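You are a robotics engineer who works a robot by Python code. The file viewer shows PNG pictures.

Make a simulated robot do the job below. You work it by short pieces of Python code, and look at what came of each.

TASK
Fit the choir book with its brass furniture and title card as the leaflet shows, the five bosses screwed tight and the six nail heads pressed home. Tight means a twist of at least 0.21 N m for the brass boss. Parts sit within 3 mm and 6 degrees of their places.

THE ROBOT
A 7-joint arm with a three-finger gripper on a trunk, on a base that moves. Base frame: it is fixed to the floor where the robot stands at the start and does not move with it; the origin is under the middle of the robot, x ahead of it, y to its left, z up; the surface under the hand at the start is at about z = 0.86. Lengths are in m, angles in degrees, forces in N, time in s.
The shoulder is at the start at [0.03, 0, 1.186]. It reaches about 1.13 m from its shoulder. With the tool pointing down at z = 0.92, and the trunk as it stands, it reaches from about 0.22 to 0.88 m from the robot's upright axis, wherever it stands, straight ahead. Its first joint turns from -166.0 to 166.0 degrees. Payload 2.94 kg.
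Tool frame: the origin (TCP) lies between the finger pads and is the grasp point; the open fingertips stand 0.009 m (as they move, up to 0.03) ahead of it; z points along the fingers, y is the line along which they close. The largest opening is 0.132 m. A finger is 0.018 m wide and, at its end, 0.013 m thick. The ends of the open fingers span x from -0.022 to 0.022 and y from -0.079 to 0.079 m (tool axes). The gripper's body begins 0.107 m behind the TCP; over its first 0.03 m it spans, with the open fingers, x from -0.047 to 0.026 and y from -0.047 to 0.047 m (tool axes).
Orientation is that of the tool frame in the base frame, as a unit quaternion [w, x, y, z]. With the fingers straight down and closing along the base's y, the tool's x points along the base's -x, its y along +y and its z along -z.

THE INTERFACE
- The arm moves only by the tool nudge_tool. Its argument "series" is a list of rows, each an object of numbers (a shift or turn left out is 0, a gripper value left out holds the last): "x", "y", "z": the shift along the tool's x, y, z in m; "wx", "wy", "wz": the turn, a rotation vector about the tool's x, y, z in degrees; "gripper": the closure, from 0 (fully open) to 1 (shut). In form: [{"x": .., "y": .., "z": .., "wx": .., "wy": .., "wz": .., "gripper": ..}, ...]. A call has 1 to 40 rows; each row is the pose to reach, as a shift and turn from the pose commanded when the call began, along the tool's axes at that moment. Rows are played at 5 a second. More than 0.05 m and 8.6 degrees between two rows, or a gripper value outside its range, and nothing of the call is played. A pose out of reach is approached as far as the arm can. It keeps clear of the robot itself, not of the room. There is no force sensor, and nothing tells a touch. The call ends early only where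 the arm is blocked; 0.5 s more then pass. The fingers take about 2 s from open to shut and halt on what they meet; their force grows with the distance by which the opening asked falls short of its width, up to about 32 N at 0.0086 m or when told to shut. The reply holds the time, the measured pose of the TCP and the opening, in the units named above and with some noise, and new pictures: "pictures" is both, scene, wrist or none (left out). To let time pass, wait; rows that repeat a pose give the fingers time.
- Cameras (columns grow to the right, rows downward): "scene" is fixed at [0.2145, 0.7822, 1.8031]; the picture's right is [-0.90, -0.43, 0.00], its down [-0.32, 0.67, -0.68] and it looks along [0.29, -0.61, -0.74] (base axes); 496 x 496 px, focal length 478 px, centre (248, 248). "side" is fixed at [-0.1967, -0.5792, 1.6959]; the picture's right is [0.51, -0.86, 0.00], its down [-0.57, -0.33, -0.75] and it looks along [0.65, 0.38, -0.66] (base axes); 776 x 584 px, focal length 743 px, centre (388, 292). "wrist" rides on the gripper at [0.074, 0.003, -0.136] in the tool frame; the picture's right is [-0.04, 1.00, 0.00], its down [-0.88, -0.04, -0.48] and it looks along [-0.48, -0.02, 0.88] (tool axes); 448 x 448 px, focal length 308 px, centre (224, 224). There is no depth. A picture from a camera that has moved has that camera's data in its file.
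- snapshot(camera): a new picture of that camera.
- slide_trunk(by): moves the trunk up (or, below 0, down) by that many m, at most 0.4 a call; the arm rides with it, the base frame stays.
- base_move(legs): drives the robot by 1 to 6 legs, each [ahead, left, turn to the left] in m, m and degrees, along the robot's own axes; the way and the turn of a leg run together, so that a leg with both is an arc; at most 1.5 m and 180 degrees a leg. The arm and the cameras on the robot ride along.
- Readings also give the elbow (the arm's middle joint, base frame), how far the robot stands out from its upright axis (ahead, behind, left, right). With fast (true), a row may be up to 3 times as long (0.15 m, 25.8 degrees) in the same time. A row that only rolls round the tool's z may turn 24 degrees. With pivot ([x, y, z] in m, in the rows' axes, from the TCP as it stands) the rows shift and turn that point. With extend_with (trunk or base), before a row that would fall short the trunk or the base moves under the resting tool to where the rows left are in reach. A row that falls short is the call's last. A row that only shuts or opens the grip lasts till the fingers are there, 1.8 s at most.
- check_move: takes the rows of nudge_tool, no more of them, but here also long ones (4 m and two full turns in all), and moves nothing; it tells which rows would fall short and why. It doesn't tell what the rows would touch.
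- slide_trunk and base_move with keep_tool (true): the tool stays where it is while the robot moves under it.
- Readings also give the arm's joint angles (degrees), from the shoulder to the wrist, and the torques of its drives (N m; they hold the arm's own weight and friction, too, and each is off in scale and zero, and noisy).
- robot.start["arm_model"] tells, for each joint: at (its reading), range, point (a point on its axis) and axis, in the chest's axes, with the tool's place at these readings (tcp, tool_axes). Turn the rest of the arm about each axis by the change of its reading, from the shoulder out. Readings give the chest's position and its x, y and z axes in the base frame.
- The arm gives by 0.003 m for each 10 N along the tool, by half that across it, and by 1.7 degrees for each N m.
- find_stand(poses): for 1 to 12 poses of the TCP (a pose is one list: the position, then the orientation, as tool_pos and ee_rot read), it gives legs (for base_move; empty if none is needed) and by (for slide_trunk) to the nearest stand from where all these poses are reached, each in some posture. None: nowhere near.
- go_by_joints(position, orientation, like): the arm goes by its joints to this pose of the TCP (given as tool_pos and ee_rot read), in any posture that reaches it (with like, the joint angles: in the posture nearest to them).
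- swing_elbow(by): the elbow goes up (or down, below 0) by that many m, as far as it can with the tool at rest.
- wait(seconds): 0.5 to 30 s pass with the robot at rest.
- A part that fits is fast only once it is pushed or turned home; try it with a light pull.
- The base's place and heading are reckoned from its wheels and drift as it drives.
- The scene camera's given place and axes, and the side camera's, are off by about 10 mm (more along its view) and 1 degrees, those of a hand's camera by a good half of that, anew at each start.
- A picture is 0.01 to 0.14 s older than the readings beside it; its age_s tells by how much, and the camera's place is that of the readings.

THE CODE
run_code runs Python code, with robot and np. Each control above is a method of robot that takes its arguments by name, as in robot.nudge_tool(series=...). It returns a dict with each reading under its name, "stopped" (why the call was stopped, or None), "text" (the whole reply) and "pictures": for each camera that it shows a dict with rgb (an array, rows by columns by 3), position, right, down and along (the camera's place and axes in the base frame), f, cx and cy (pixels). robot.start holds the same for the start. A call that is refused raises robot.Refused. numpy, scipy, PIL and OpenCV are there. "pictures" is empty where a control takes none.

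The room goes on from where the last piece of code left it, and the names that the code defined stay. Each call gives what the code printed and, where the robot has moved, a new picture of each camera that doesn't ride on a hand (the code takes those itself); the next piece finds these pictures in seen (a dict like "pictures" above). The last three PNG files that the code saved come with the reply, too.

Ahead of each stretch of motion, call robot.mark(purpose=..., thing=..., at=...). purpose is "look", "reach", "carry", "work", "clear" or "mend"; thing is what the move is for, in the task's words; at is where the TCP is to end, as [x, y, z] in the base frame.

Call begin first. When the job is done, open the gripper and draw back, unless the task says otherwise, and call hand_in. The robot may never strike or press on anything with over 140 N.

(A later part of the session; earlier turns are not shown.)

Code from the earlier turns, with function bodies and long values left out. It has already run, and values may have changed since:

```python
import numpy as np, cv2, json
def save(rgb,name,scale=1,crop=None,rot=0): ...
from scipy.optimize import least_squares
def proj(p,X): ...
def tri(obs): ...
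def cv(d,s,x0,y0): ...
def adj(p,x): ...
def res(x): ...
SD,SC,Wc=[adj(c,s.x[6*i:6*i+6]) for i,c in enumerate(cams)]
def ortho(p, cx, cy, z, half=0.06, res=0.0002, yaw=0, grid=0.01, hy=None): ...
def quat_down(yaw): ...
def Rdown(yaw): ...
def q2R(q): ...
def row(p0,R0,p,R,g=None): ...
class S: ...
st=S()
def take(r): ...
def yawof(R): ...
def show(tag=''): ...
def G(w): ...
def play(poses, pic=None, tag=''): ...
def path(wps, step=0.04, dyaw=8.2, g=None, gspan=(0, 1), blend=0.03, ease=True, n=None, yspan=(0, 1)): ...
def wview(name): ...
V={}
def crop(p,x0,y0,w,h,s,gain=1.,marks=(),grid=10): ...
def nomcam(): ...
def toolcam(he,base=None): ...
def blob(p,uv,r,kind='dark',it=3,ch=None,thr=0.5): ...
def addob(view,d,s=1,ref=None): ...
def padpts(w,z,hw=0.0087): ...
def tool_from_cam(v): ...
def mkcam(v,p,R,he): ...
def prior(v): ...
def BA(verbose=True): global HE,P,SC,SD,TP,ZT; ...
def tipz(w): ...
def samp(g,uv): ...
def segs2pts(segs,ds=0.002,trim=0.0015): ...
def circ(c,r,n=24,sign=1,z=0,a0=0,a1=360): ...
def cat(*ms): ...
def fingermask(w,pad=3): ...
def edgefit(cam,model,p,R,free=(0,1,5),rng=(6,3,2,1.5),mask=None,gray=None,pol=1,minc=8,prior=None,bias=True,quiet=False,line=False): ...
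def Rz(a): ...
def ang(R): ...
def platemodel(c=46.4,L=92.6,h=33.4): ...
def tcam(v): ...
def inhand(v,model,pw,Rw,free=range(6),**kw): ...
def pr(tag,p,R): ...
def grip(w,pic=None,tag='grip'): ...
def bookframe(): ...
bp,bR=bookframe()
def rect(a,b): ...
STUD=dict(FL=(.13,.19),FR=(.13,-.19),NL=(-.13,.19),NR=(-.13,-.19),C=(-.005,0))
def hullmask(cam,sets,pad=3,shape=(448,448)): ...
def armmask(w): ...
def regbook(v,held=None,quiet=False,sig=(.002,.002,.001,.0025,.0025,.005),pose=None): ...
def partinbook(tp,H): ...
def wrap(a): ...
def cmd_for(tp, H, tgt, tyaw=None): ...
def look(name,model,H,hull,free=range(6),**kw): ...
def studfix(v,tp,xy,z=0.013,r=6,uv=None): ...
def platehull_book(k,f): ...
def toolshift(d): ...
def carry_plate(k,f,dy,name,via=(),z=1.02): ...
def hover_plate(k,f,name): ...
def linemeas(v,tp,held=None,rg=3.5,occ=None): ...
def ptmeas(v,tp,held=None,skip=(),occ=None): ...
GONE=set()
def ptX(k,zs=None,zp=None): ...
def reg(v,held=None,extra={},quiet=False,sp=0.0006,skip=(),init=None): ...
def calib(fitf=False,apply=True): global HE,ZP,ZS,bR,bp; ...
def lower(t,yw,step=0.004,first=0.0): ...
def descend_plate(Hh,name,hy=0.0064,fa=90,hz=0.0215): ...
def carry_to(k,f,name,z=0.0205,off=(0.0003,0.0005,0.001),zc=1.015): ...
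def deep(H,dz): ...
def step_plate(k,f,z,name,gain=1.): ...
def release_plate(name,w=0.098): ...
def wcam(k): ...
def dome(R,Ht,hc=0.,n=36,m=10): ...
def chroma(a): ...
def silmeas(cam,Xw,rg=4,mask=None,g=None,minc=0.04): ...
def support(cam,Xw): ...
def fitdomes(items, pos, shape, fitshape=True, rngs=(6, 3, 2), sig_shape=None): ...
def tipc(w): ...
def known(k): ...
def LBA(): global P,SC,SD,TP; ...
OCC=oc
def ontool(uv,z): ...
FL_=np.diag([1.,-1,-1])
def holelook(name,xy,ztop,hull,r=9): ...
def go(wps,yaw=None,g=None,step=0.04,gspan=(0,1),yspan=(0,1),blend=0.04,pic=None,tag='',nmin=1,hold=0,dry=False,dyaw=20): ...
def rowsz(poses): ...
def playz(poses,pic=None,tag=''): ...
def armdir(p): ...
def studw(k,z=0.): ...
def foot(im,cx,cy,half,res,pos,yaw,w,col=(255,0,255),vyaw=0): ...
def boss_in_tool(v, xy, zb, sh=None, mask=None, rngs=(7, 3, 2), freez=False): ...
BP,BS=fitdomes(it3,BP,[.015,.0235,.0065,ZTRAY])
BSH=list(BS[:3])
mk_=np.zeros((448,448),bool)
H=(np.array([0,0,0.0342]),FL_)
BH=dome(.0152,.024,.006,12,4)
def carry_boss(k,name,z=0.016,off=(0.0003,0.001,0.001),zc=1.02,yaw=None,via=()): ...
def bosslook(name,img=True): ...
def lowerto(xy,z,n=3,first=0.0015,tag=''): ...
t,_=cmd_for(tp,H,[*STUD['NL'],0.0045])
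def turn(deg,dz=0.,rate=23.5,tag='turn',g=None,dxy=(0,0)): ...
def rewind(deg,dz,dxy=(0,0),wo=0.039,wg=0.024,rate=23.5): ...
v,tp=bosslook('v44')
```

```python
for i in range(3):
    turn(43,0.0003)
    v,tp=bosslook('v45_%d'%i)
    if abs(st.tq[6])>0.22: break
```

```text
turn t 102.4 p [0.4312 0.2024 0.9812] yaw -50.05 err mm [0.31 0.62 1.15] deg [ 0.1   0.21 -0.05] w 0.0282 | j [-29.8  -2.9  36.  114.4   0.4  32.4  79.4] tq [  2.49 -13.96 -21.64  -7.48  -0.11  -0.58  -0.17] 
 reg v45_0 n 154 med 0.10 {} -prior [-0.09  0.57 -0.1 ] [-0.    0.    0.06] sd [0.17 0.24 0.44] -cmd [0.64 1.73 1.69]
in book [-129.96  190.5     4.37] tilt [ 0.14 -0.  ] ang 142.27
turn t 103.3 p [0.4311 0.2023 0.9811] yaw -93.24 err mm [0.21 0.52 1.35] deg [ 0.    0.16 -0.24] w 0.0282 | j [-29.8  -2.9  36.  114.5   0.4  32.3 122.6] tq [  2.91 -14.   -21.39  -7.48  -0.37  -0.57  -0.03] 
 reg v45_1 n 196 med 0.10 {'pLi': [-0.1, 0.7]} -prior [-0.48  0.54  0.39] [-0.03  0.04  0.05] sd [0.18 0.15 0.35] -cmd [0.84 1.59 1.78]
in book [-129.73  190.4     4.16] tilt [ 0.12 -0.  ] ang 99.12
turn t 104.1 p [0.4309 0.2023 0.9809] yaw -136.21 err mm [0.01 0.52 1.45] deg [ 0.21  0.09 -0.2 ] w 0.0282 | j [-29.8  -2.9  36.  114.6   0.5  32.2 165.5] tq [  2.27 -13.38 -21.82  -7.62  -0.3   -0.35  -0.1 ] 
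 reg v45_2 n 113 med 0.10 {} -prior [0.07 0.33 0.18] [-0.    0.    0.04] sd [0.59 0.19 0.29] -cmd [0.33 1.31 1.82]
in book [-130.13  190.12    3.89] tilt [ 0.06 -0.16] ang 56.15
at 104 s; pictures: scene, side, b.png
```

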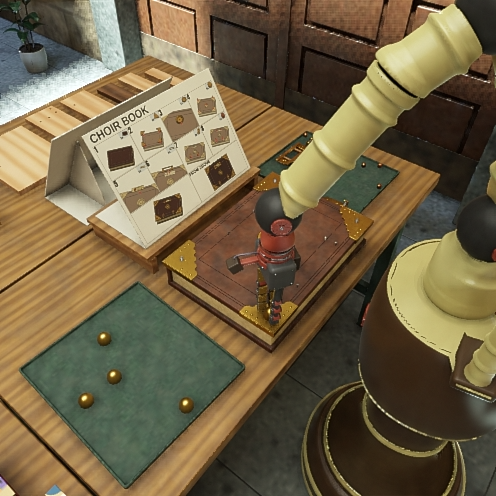

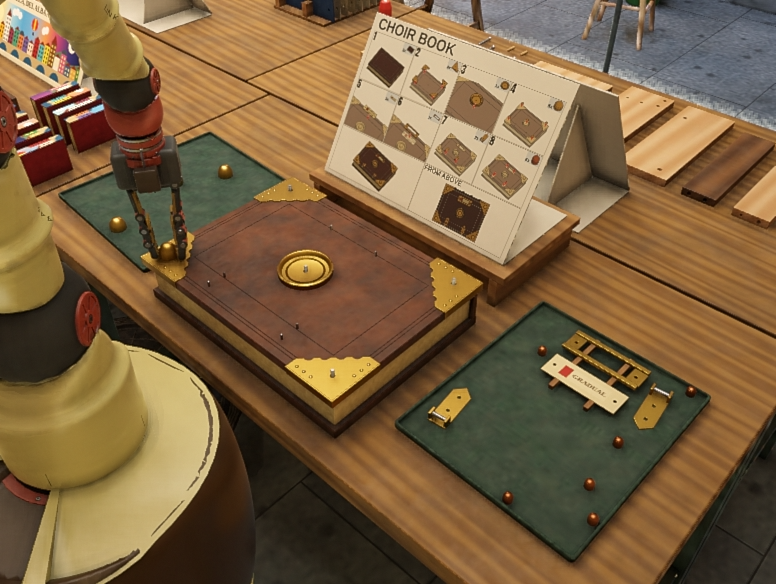

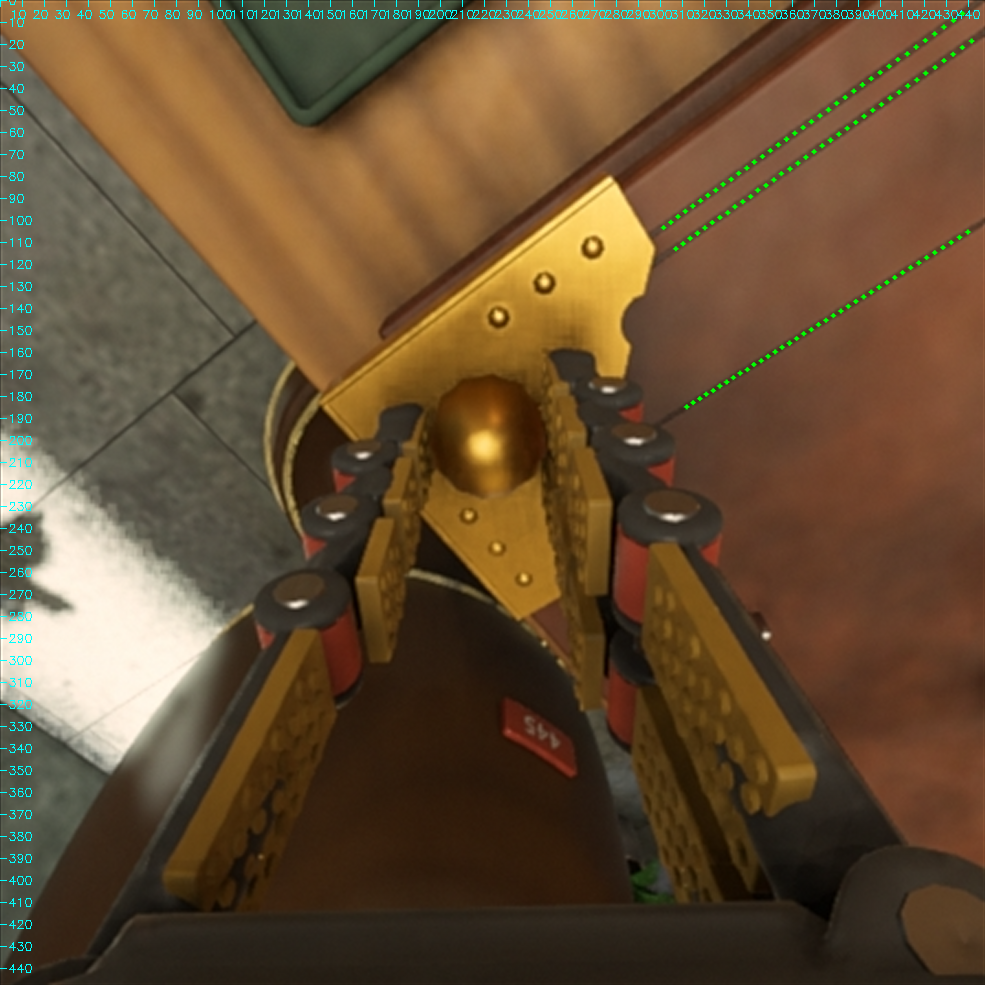

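```python
rewind(329,0.0016,(0.0,0.0003))
v,tp=bosslook('v46',False)
tot=0
for d in (94,47,47,47,47,47):
    turn(d,d/360*0.001);tot+=d
    v,tp=bosslook('v47_%d'%tot)
    if abs(st.tq[6])>0.2: break
print(tot)
```

```text
rewind t 109.6 p [0.4316 0.2036 0.9822] yaw -166.79 err mm [0.71 1.52 1.15] deg [ 0.01 -0.11  0.22] w 0.0292 | j [ -30.    -3.2   36.3  114.5    0.    32.1 -163.1] tq [  2.72 -14.15 -22.74  -7.72  -0.32  -0.11  -0.05] 
 reg v46 n 155 med 0.10 {'pLi': [0.0, 0.3]} -prior [-0.59  0.05 -0.39] [-0.    0.03 -0.03] sd [0.15 0.08 0.27] -cmd [0.84 1.47 0.66]
in book [-129.61  190.58    4.34] tilt [-0.14  0.  ] ang 25.41
turn t 110.9 p [0.4319 0.2027 0.9803] yaw 98.76 err mm [ 1.01  0.62 -0.49] deg [ 0.01 -0.16 -0.24] w 0.0292 | j [-30.   -3.3  36.4 114.5  -0.1  32.1 -68.7] tq [ -0.41 -14.39 -21.9   -6.83   0.1    0.55  -0.09] 
 reg v47_94 n 182 med 0.10 {} -prior [ 0.13 -0.32 -0.04] [-0.02  0.01 -0.02] sd [0.11 0.13 0.25] -cmd [0.95 0.42 0.46]
in book [-129.24  189.58    3.88] tilt [-0.21 -0.  ] ang -69.00
turn t 111.6 p [0.4317 0.2024 0.9802] yaw 52.10 err mm [ 0.81  0.32 -0.46] deg [-0.31 -0.15  0.11] w 0.0292 | j [-30.1  -3.2  36.4 114.3  -0.4  32.3 -21.7] tq [ -0.22 -14.38 -23.39  -8.22   0.39  -0.21  -0.04] 
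 reg v47_141 n 205 med 0.10 {'pLi': [-0.0, -0.2]} -prior [-0.14 -0.05  0.24] [ 0.    0.   -0.05] sd [0.1  0.11 0.25] -cmd [0.23 0.4  0.62]
in book [-129.94  189.27    3.9 ] tilt [-0.22  0.23] ang -115.68
turn t 112.4 p [0.4302 0.2029 0.9804] yaw 4.93 err mm [-0.69  0.82 -0.13] deg [-0.34 -0.01 -0.07] w 0.0292 | j [-30.   -3.2  36.4 114.3  -0.2  32.3  25.2] tq [  3.02 -14.43 -23.58  -8.2   -0.2   -0.37  -0.03] 
 reg v47_188 n 201 med 0.10 {'pLi': [-0.1, 0.0], 'pLo': [-0.2, 0.0]} -prior [-0.2  -0.35  0.43] [-0.02  0.01  0.04] sd [0.12 0.14 0.25] -cmd [-0.42  0.8   0.85]
in book [-130.72  189.51    4.  ] tilt [-0.12  0.24] ang -162.77
turn t 113.3 p [0.4299 0.2033 0.9803] yaw -42.09 err mm [-0.99  1.22 -0.1 ] deg [-0.07  0.15 -0.09] w 0.0292 | j [-30.   -3.2  36.5 114.2   0.   32.5  72.1] tq [  2.11 -15.01 -23.21  -8.19  -0.33  -0.76  -0.07] 
 reg v47_235 n 179 med 0.10 {'pLo': [-0.6, 0.2]} -prior [0.05 0.2  0.72] [-0.05  0.02  0.05] sd [0.14 0.2  0.39] -cmd [-0.3   1.45  0.69]
in book [-130.86  190.19    3.72] tilt [0.07 0.22] ang 150.24
turn t 114.1 p [0.4302 0.203  0.9807] yaw -89.03 err mm [-0.69  0.92  0.43] deg [ 0.24  0.41 -0.02] w 0.0292 | j [-29.8  -3.1  36.6 114.1   0.7  32.5 118.3] tq [  2.07 -15.32 -24.28  -9.07  -0.31  -1.4   -0.03] 
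 reg v47_282 n 144 med 0.09 {'pLo': [-0.1, 0.2]} -prior [0.68 0.56 0.05] [-0.    0.01  0.04] sd [0.17 0.15 0.35] -cmd [0.21 1.72 0.65]
in book [-130.59  190.76    3.55] tilt [ 0.38 -0.12] ang 103.19
turn t 115.0 p [0.4307 0.2035 0.9806] yaw -136.46 err mm [-0.19  1.42  0.46] deg [-0.09  0.21 -0.46] w 0.0292 | j [-30.   -3.1  36.6 114.1   0.2  32.5 166.1] tq [  2.69 -15.   -23.8   -8.12  -0.21  -0.67  -0.13] 
 reg v47_329 n 120 med 0.10 {} -prior [ 0.23  0.62 -0.58] [0.03 0.01 0.03] sd [0.32 0.11 0.3 ] -cmd [0.74 1.99 0.68]
in book [-130.01  191.06    3.45] tilt [0.17 0.02] ang 55.86
329
at 115 s; pictures: scene, side, b.png
```

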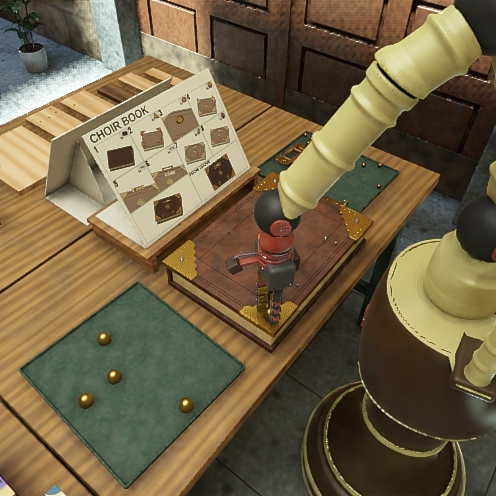

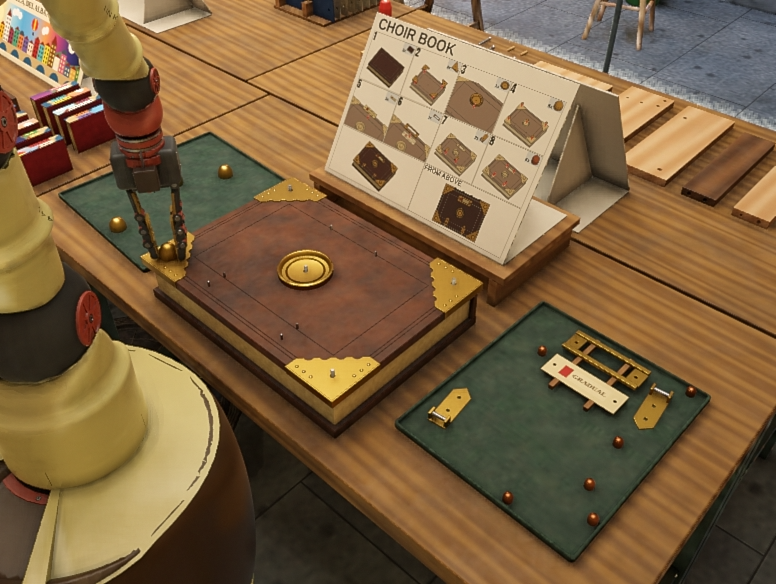

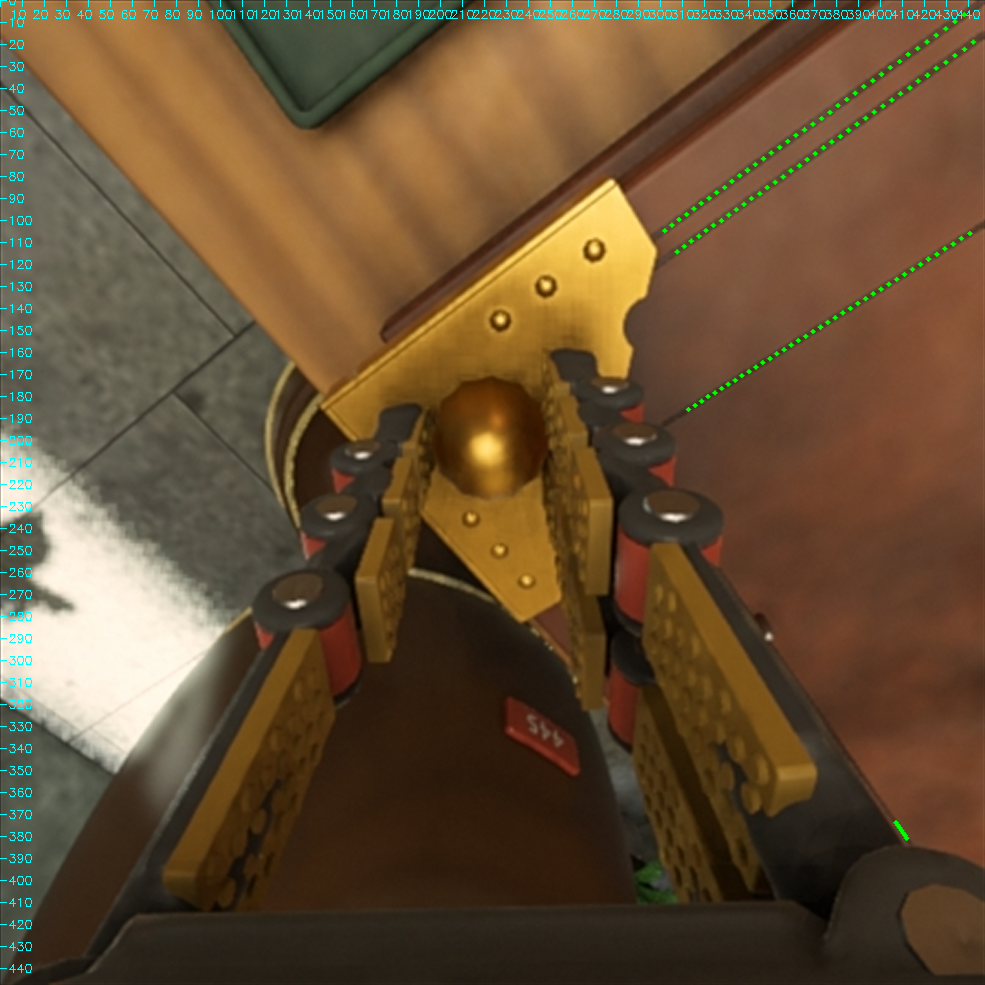

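```python
def lum(a): a=np.asarray(a).astype(np.float32);return -np.log(a[...,0]*.4+a[...,1]*.6+20)
def bossheight(v,tp,k,z0=0.004,quiet=False):
    c=mkcam(v,*tp,HE);D=dome(*BSH)@bR.T+studw(k);m=np.zeros((448,448),bool);m[:,:203]=True;m[:,241:]=True;x=np.array([z0,0.])
    g=lum(v['rgb'])
    for rg in (4,2.5,2):
        ok,h,e=silmeas(c,D+[0,0,x[0]],rg,m,g,0.05)
        so=least_squares(lambda y:(support(c,D+[0,0,y[0]])+y[1]*1000-h)[ok]/.4,x,loss='soft_l1',x_scale=1e-3);x=so.x
    st.dbg=[(*q,(0,255,0)) for q in e[ok]]
    if not quiet: print(v['name'],'boss base height %.2f'%(x[0]*1000),'bias %.2f'%(x[1]*1000),ok.sum(),'tcp %.2f'%((tp[0][2]-bp[2])*1000-34.2))
    return x[0]
ims=[]
for k in ('v40','v41','v42_0','v42_1','v42_2','v43','v44','v45_0','v45_1','v45_2','v46','v47_94','v47_141','v47_188','v47_235','v47_282','v47_329'):
    t_=reg(V[k],BH@H[1].T+H[0],quiet=True);bossheight(V[k],t_,'NL')
    if k in('v41','v42_2','v43','v45_2','v46','v47_329'): ims.append(crop(V[k],185,160,75,75,6,1.4,st.dbg))
save(np.vstack([np.hstack(ims[0::2]),np.hstack(ims[1::2])]),'a.png')
sd_=robot.snapshot(camera='side')['pictures']['side']
save(crop(sd_,145,225,50,45,20,1.3,[proj(SD,studw('NL',0.0025)+[.0148*np.cos(a),.0148*np.sin(a),0]) for a in np.linspace(0,6.28,24)]+[(*proj(SD,studw('NL',0.0025+.0234)),(255,0,0))]),'b.png')
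```

```text
v40 boss base height 9.38 bias 0.47 19 tcp 9.35
v41 boss base height 6.18 bias 0.41 20 tcp 6.18
v42_0 boss base height 5.66 bias 0.61 15 tcp 5.90
v42_1 boss base height 5.52 bias 0.23 16 tcp 5.32
v42_2 boss base height 4.96 bias 0.62 19 tcp 4.25
v43 boss base height 4.84 bias 0.42 19 tcp 4.88
v44 boss base height 4.40 bias 0.35 15 tcp 4.83
v45_0 boss base height 3.98 bias 0.46 13 tcp 4.43
v45_1 boss base height 4.02 bias 0.66 20 tcp 4.23
v45_2 boss base height 4.91 bias 0.42 18 tcp 3.96
v46 boss base height 4.12 bias 0.39 20 tcp 4.41
v47_94 boss base height 3.77 bias 0.30 17 tcp 3.94
v47_141 boss base height 2.02 bias 1.48 13 tcp 3.97
v47_188 boss base height 3.15 bias 0.65 12 tcp 4.07
v47_235 boss base height 3.33 bias 0.40 14 tcp 3.78
v47_282 boss base height 3.42 bias 0.52 19 tcp 3.61
v47_329 boss base height 3.80 bias 0.48 20 tcp 3.51
at 115 s; pictures: a.png, b.png
```

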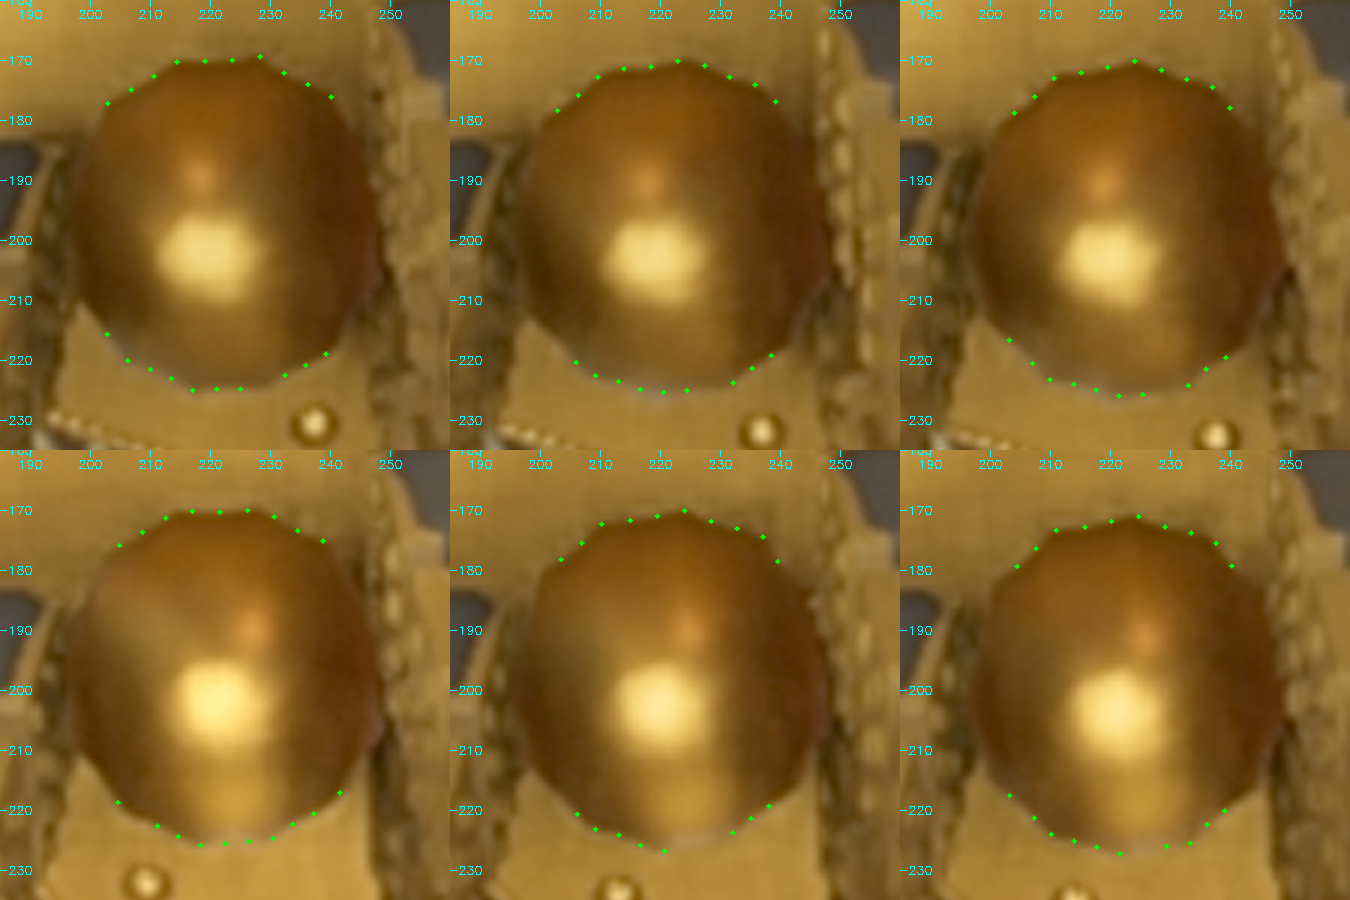

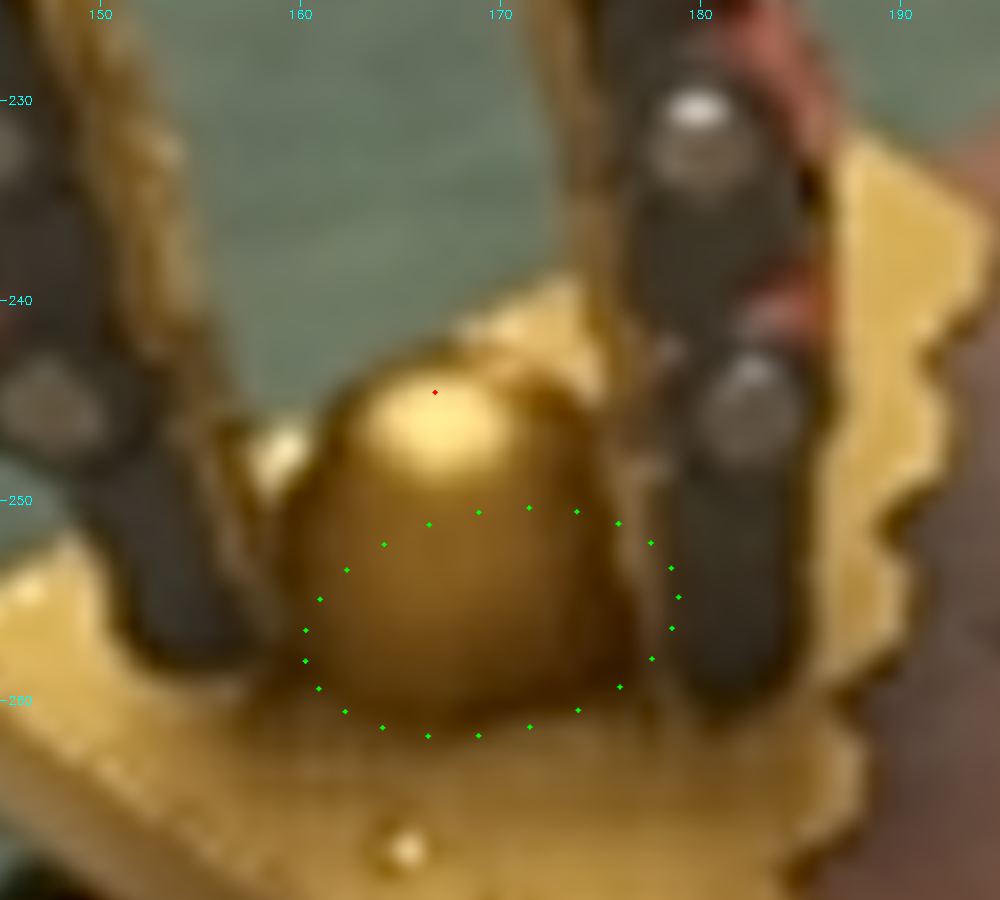

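```python
rewind(329,0.0012,(0.0,0.0002))
v,tp=bosslook('v48',False);bossheight(v,tp,'NL')
tot=0
for d in (141,47,47,47,47):
    turn(d,d/360*0.001);tot+=d
    v,tp=bosslook('v49_%d'%tot)
    if abs(st.tq[6])>0.2: break
print(tot)
```

```text
rewind t 120.0 p [0.4327 0.2042 0.9826] yaw -166.90 err mm [1.81 1.92 1.26] deg [-0.14  0.21  0.1 ] w 0.0296 | j [ -30.1   -3.3   36.5  113.9   -0.1   32.8 -163. ] tq [  1.65 -14.29 -21.57  -6.98  -0.11   0.26  -0.05] 
 reg v48 n 156 med 0.10 {'pLi': [0.0, 0.1]} -prior [0.28 0.39 0.09] [-0.01  0.01 -0.  ] sd [0.15 0.08 0.27] -cmd [2.16 1.56 1.66]
in book [-128.52  191.03    5.63] tilt [0.08 0.2 ] ang 25.38
v48 boss base height 3.25 bias 0.40 20 tcp 5.69
turn t 122.0 p [0.4297 0.2032 0.9816] yaw 52.10 err mm [-1.19  0.92  0.65] deg [-0.05  0.1   0.11] w 0.0294 | j [-30.   -3.6  36.9 114.1  -0.1  32.5 -22. ] tq [ -0.25 -14.18 -22.98  -8.17   0.26  -0.6    0.3 ] 
 reg v49_141 n 208 med 0.10 {'pLi': [0.2, -0.2]} -prior [ 0.37 -0.7   0.22] [-0.   -0.02 -0.06] sd [0.1  0.11 0.25] -cmd [-0.78 -0.41  1.22]
in book [-130.95  188.56    4.79] tilt [0.03 0.06] ang -115.73
141
at 122 s; pictures: scene, side, b.png
```

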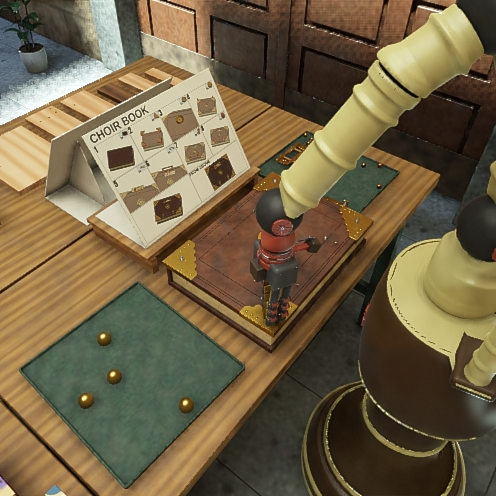

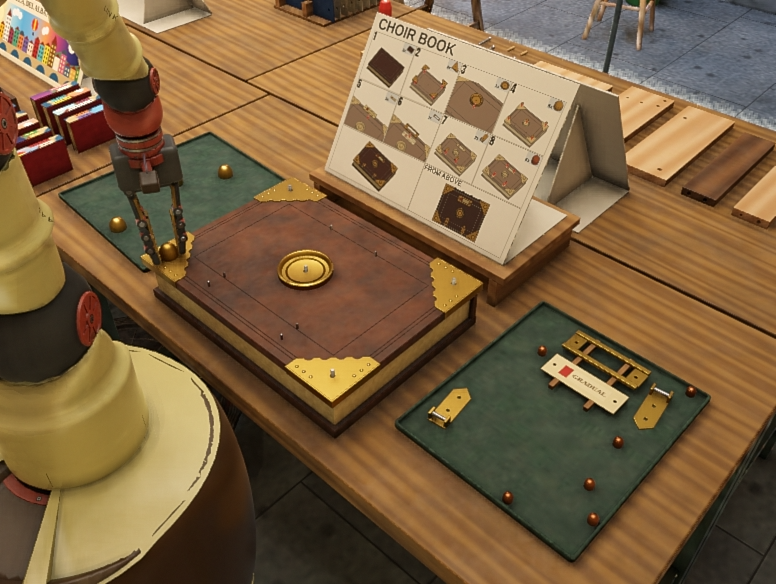

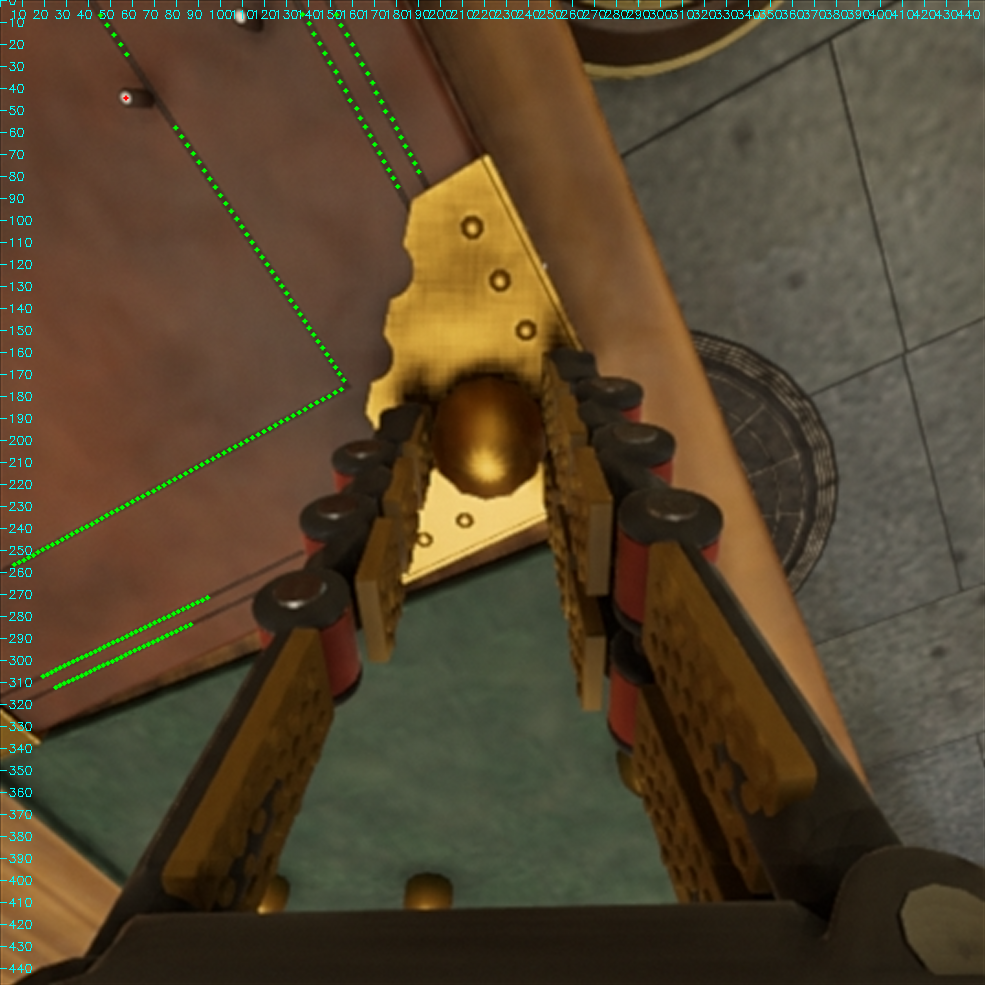

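```python
tq7=np.array([l[3]['joint torques'][6] for l in st.log]);f7=tq7[np.abs(tq7)<0.25];print('J7 zero %.3f sd %.3f'%(f7.mean(),f7.std()))
turn(12)
v,tp=bosslook('v50',False);bossheight(v,tp,'NL')
save(np.hstack([crop(V[k],185,160,75,75,6,1.4) for k in('v48','v49_141','v50')]),'a.png')
```

```text
J7 zero -0.052 sd 0.063
turn t 122.6 p [0.4321 0.2026 0.9813] yaw 40.13 err mm [1.21 0.32 0.35] deg [-0.25  0.03  0.14] w 0.0294 | j [-30.2  -3.4  36.7 113.9  -0.4  32.8  -9.8] tq [  0.01 -14.74 -22.16  -7.17   0.21   0.06   0.15] 
 reg v50 n 172 med 0.10 {'pLi': [0.0, -0.2], 'pLo': [-0.1, -0.2]} -prior [-0.66 -0.02  0.5 ] [ 0.01 -0.    0.  ] sd [0.1  0.11 0.26] -cmd [0.71 0.82 1.29]
in book [-129.68  189.96    4.87] tilt [-0.08  0.26] ang -127.54
v50 boss base height 1.74 bias 1.19 15 tcp 4.93
at 123 s; pictures: scene, side, a.png
```

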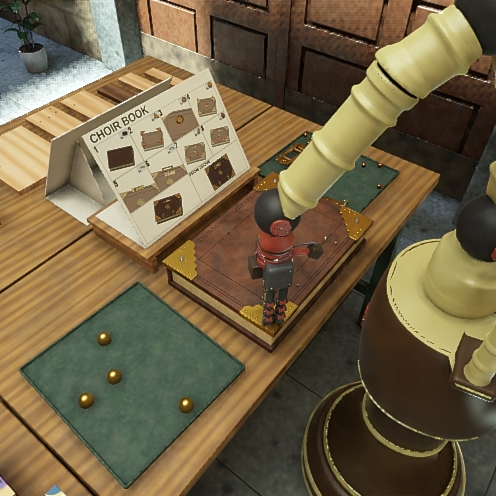

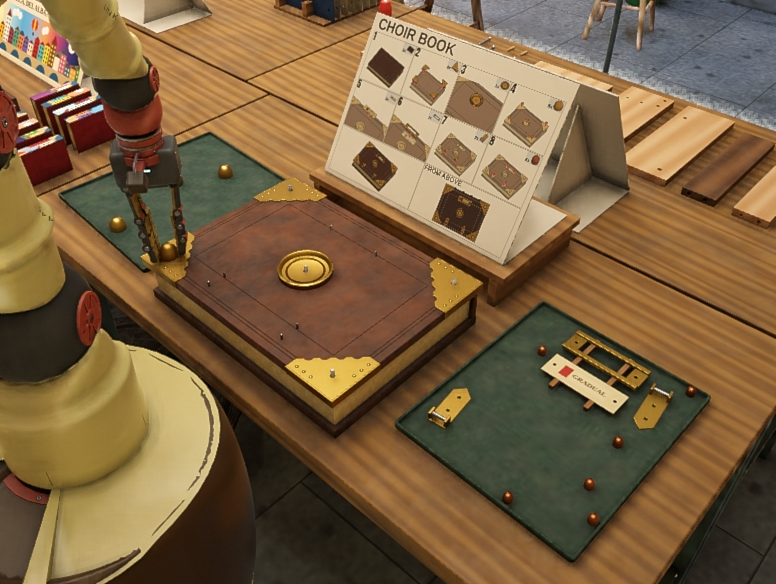

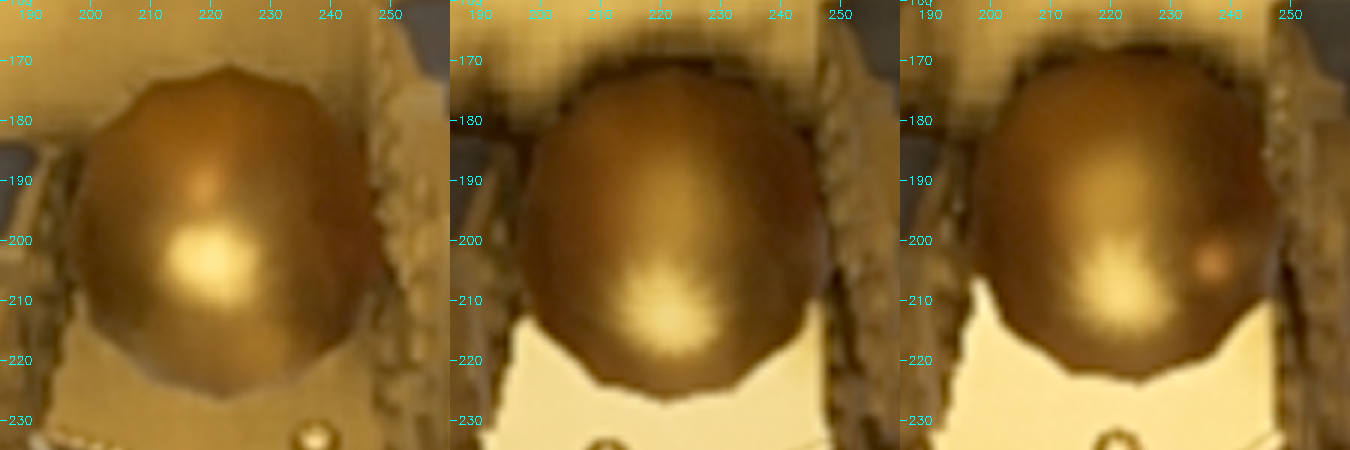

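```python
playz([(st.pc,st.yaw,G(0.018)),(st.pc,st.yaw-8,G(0.018)),(st.pc,st.yaw-16,G(0.018))],tag='tighten')
v,tp=bosslook('v51',False)
save(np.hstack([crop(V[k],185,160,75,75,6,1.4) for k in('v50','v51')]),'a.png')
```

```text
tighten t 124.0 p [0.4315 0.2036 0.982 ] yaw 24.60 err mm [0.61 1.32 1.05] deg [-0.47  0.02  0.6 ] w 0.0294 | j [-30.3  -3.5  36.8 114.   -0.7  32.7   6.2] tq [  0.03 -13.97 -23.01  -7.89   0.49  -0.14   0.34] 
 reg v51 n 116 med 0.10 {'pLi': [0.0, -0.0], 'pLo': [-0.1, -0.1]} -prior [ 0.02 -0.58  0.35] [-0.01  0.01  0.  ] sd [0.13 0.18 0.3 ] -cmd [0.15 0.42 1.29]
in book [-130.11  189.33    4.86] tilt [-0.15  0.46] ang -143.12
at 124 s; pictures: scene, side, a.png
```

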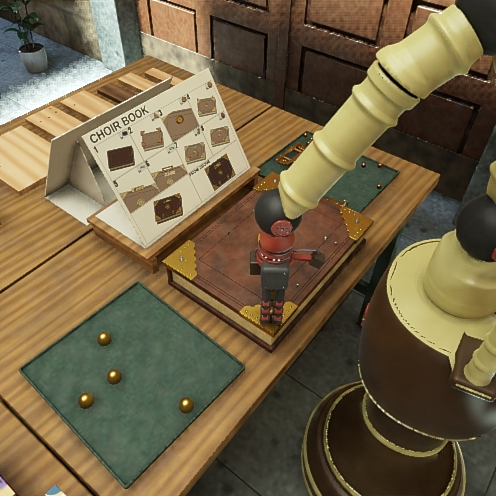

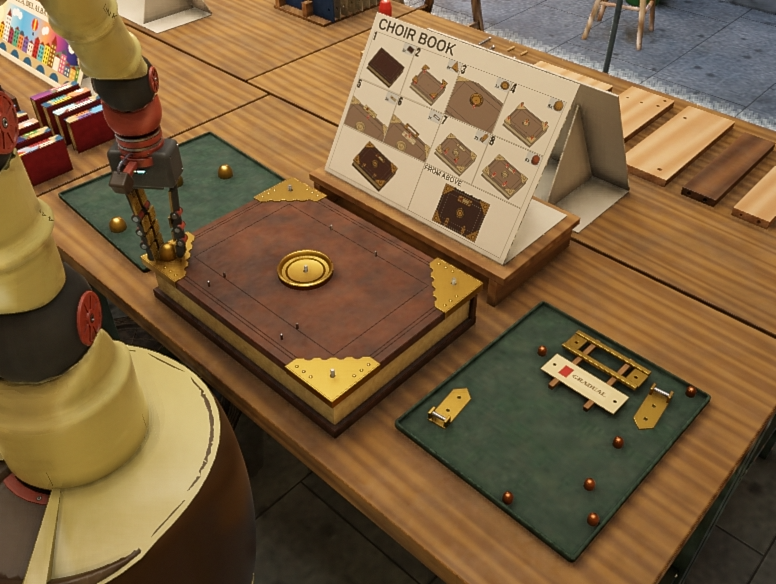

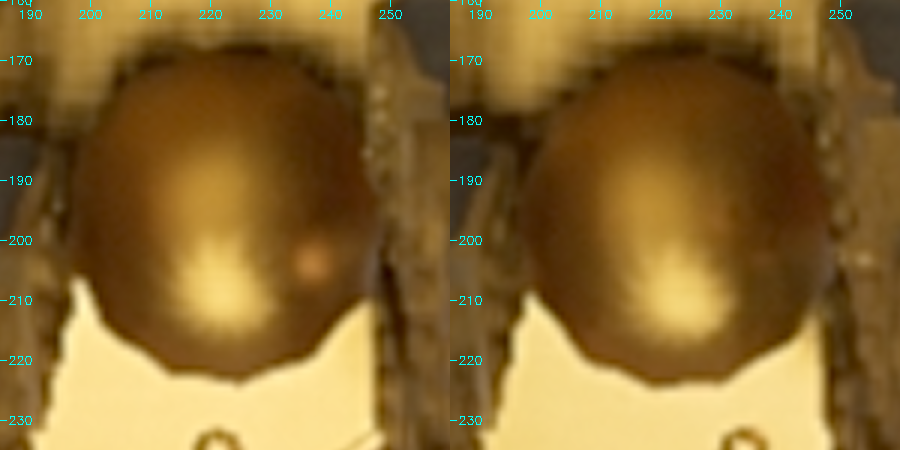

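```python
BOSSH=dome(.0155,.024,.006,12,4)
def boss_done(k): OCC.append(BOSSH+[*STUD[k],.0025]);GONE.add('s'+k)
ZTRAY=0.8633;ZB=ZTRAY+0.0015+tipc(0.028)
def leave_boss(k):
    robot.mark(purpose='clear',thing='brass boss',at=(st.p+[0,0,0.05]).tolist())
    grip(0.042);boss_done(k)
def to_boss(b,yaw,name,via=(),zc=1.025):
    robot.mark(purpose='reach',thing='brass boss',at=[*BP[b],ZB])
    t=np.r_[BP[b],ZB+0.035]-[0.0003,0.0012,0.001]
    d=t[:2]-st.pc[:2];d/=np.linalg.norm(d)
    go([np.r_[st.pc[:2],zc+0.01]]+list(via)+[np.r_[t[:2]-d*0.02,zc],t+[0,0,0.025],t],yaw=yaw,g=G(0.042),step=0.048,yspan=(0.06,0.95),blend=0.03)
    v=wview(name);p_,R_=prior(v);q_=R_.T@(np.r_[BP[b],ZTRAY]-p_);xb=boss_in_tool(v,q_[:2],q_[2],rngs=(9,4,2))
    x,y=(p_+R_@xb)[:2];print('boss at',x,y,'was',BP[b]);c=wcam(name)
    save(np.hstack([crop(v,112,90,224,224,3,1.2,st.dbg),foot(ortho(c,x,y,0.866,0.0504,0.00015),x,y,.0504,.00015,(x,y),st.yaw,0.042)[:672]]),'a.png')
    return v,xb
leave_boss('NL')
v=wview('v52');tp=reg(v);bossheight(v,tp,'NL');save(crop(v,112,90,224,224,4,1.2),'b.png')
v,xb=to_boss('B4',167,'v53')
```

```text
grip t 125.0 p [0.4319 0.2033 0.982 ] yaw 24.01 err mm [1.01 1.02 1.05] deg [-0.16  0.2   0.02] w 0.0425 | j [-29.9  -3.4  36.7 113.9   0.2  32.8   5.7] tq [  1.59 -14.21 -21.73  -7.07   0.07   0.02  -0.11] 
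 reg v52 n 125 med 0.10 {'pLi': [-0.0, -0.2], 'pLo': [-0.1, -0.1]} -prior [-0.22 -0.73  0.24] [-0.    0.02  0.02] sd [0.12 0.13 0.22] -cmd [0.41 1.06 1.72]
v52 boss base height 2.17 bias 0.98 16 tcp 5.36
 t 129.7 p [0.5133 0.4291 0.9331] yaw 166.91 err mm [0.6  2.37 1.62] deg [ 0.1  -0.13 -0.09] w 0.0425 | j [ -44.6   24.4   30.4   83.9   -0.2   41.  -122.1] tq [  0.71 -24.73 -26.98  -7.99  -0.03   0.05   0.03] 
 dome in tool [-2.42  0.17 70.47] n 36 med 0.22
boss at 0.5127959934306638 0.4285125369480538 was [0.513  0.4279]
at 130 s; pictures: scene, side, b.png, a.png
```

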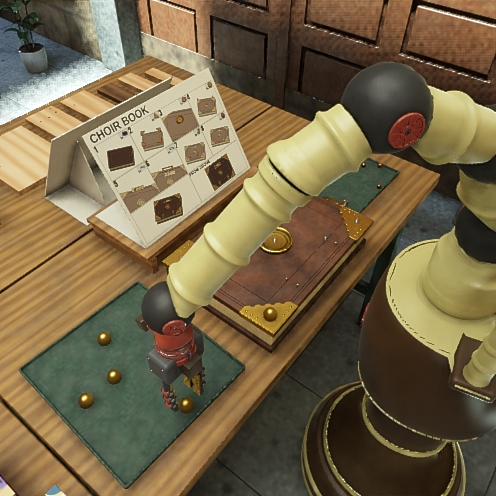

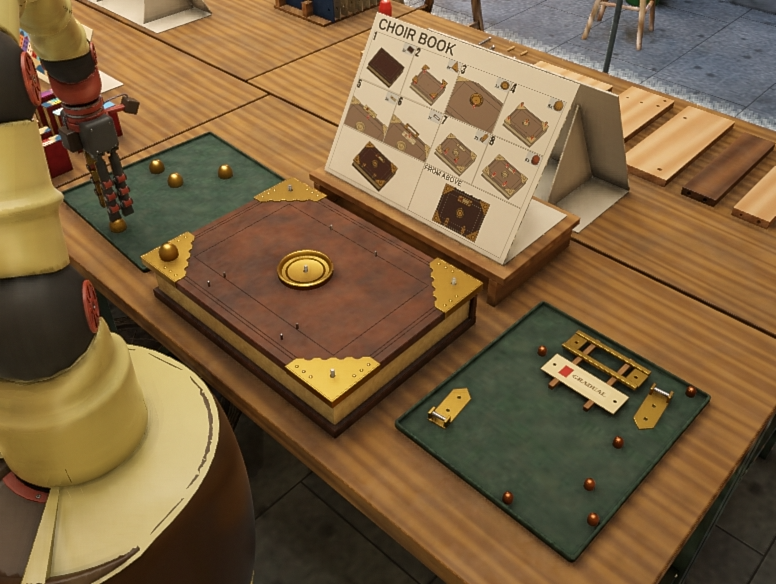

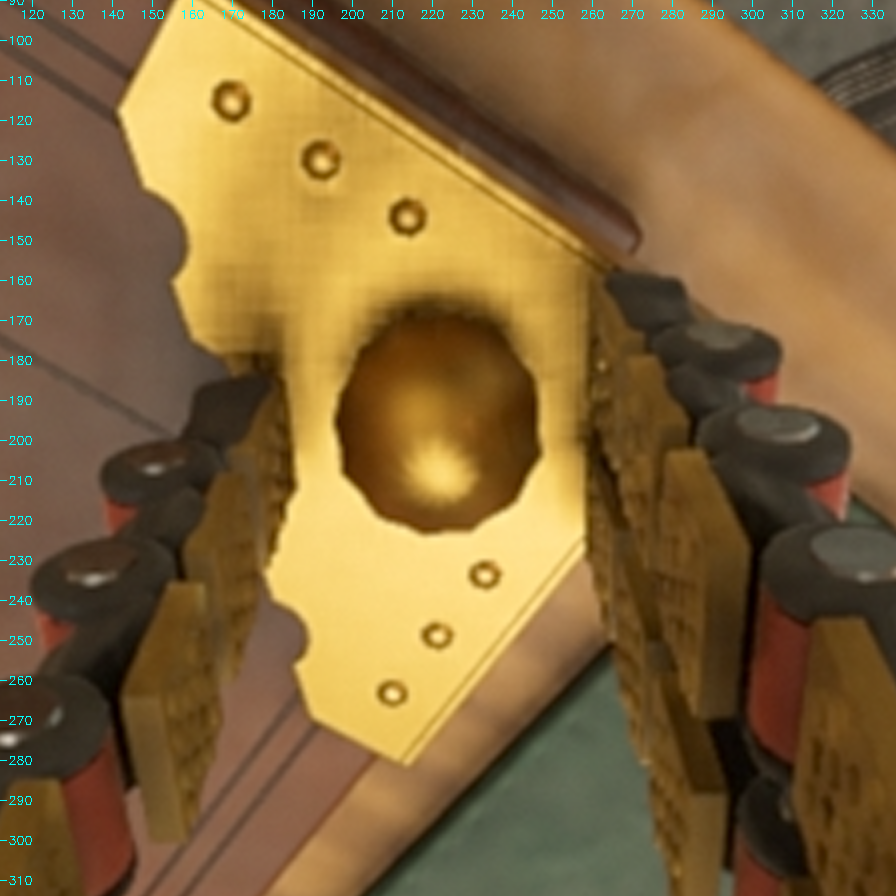

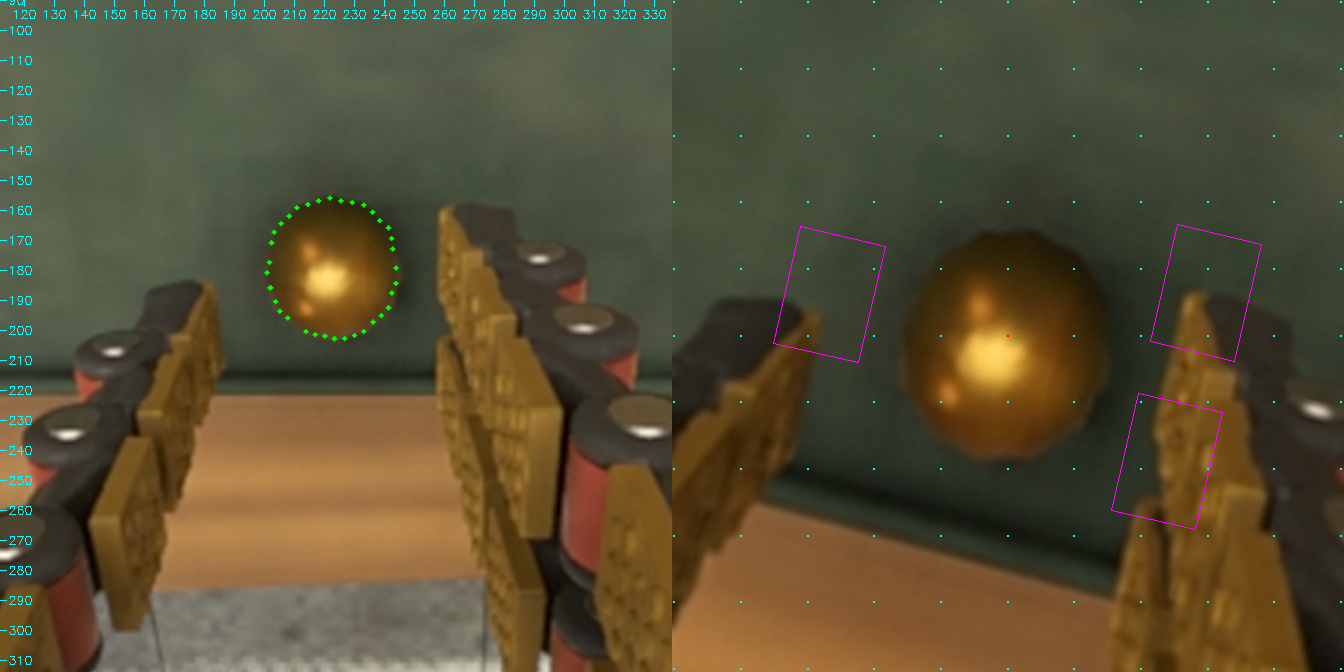

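```python
def pick_boss(xb,name,wg=0.019):
    global H
    zb=ZB-ZTRAY
    go([toolshift(xb-[0,0,zb])],step=0.02)
    v=wview(name);p_,R_=prior(v);x=boss_in_tool(v,[0,0],p_[2]-ZTRAY,rngs=(6,3,2));e=x-[0,0,zb]
    assert np.abs(e[:2]).max()<0.003 and abs(e[2])<0.0025,e
    e[2]=e[2] if abs(e[2])>0.001 else 0
    if abs(e[0])>0.0006 or e[2]!=0:
        p1=toolshift([e[0],e[1],e[2]]);playz([(p1,st.yaw,None),(p1,st.yaw,G(wg))],tag='grip')
    else: grip(wg)
    v=wview(name+'g');p2,_=prior(v);z=((p_[2]-e[2])+p2[2])/2-ZTRAY
    x=boss_in_tool(v,[0,0],z,mask=mk_,rngs=(4,2,2));H=(x,FL_)
    save(crop(v,160,130,130,130,5,1.4,st.dbg),'a.png')
    assert 0.027<st.w<0.031
pick_boss(xb,'v54')
v,tp=carry_boss('C','v55',yaw=armdir(studw('C'))+166,off=(0.0003,0.0008,0.0018))
```

```text
t 130.5 p [0.5106 0.4282 0.8958] yaw 166.90 err mm [0.3  1.09 0.62] deg [ 0.1  -0.13 -0.1 ] w 0.0425 | j [ -44.8   27.1   31.9   83.1   -0.2   37.5 -121.9] tq [  1.55 -25.17 -26.67  -7.75  -0.05   0.03  -0.03] 
 dome in tool [ 0.45 -0.32 32.77] n 35 med 0.38
grip t 131.8 p [0.5115 0.4296 0.8969] yaw 166.90 err mm [0.69 2.28 0.31] deg [ 0.1  -0.13 -0.1 ] w 0.0293 | j [ -44.9   27.    31.9   83.1   -0.1   37.7 -121.9] tq [  1.09 -25.05 -26.44  -7.54   0.03   0.14  -0.12] 
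 dome in tool [ 0.42  0.33 34.18] n 22 med 0.42
 t 135.7 p [ 0.5121 -0.0079  0.9932] yaw 164.71 err mm [-0.38  1.65  1.7 ] deg [ 0.1  -0.13 -0.16] w 0.0293 | j [   1.3   -1.5   35.8  110.2    0.2   35.3 -166.3] tq [  1.5  -15.45 -23.32  -8.12   0.04   0.04  -0.11] 
 reg v55 n 109 med 0.00 {} -prior [ 0.27 -0.43 -0.35] [-0.01  0.02  0.03] sd [0.29 0.41 0.37] -cmd [0.71 0.31 1.51]
in book [-4.47 -0.35 15.71] tilt [-0.13 -0.12] ang -2.97
at 136 s; pictures: scene, side, a.png, b.png
```

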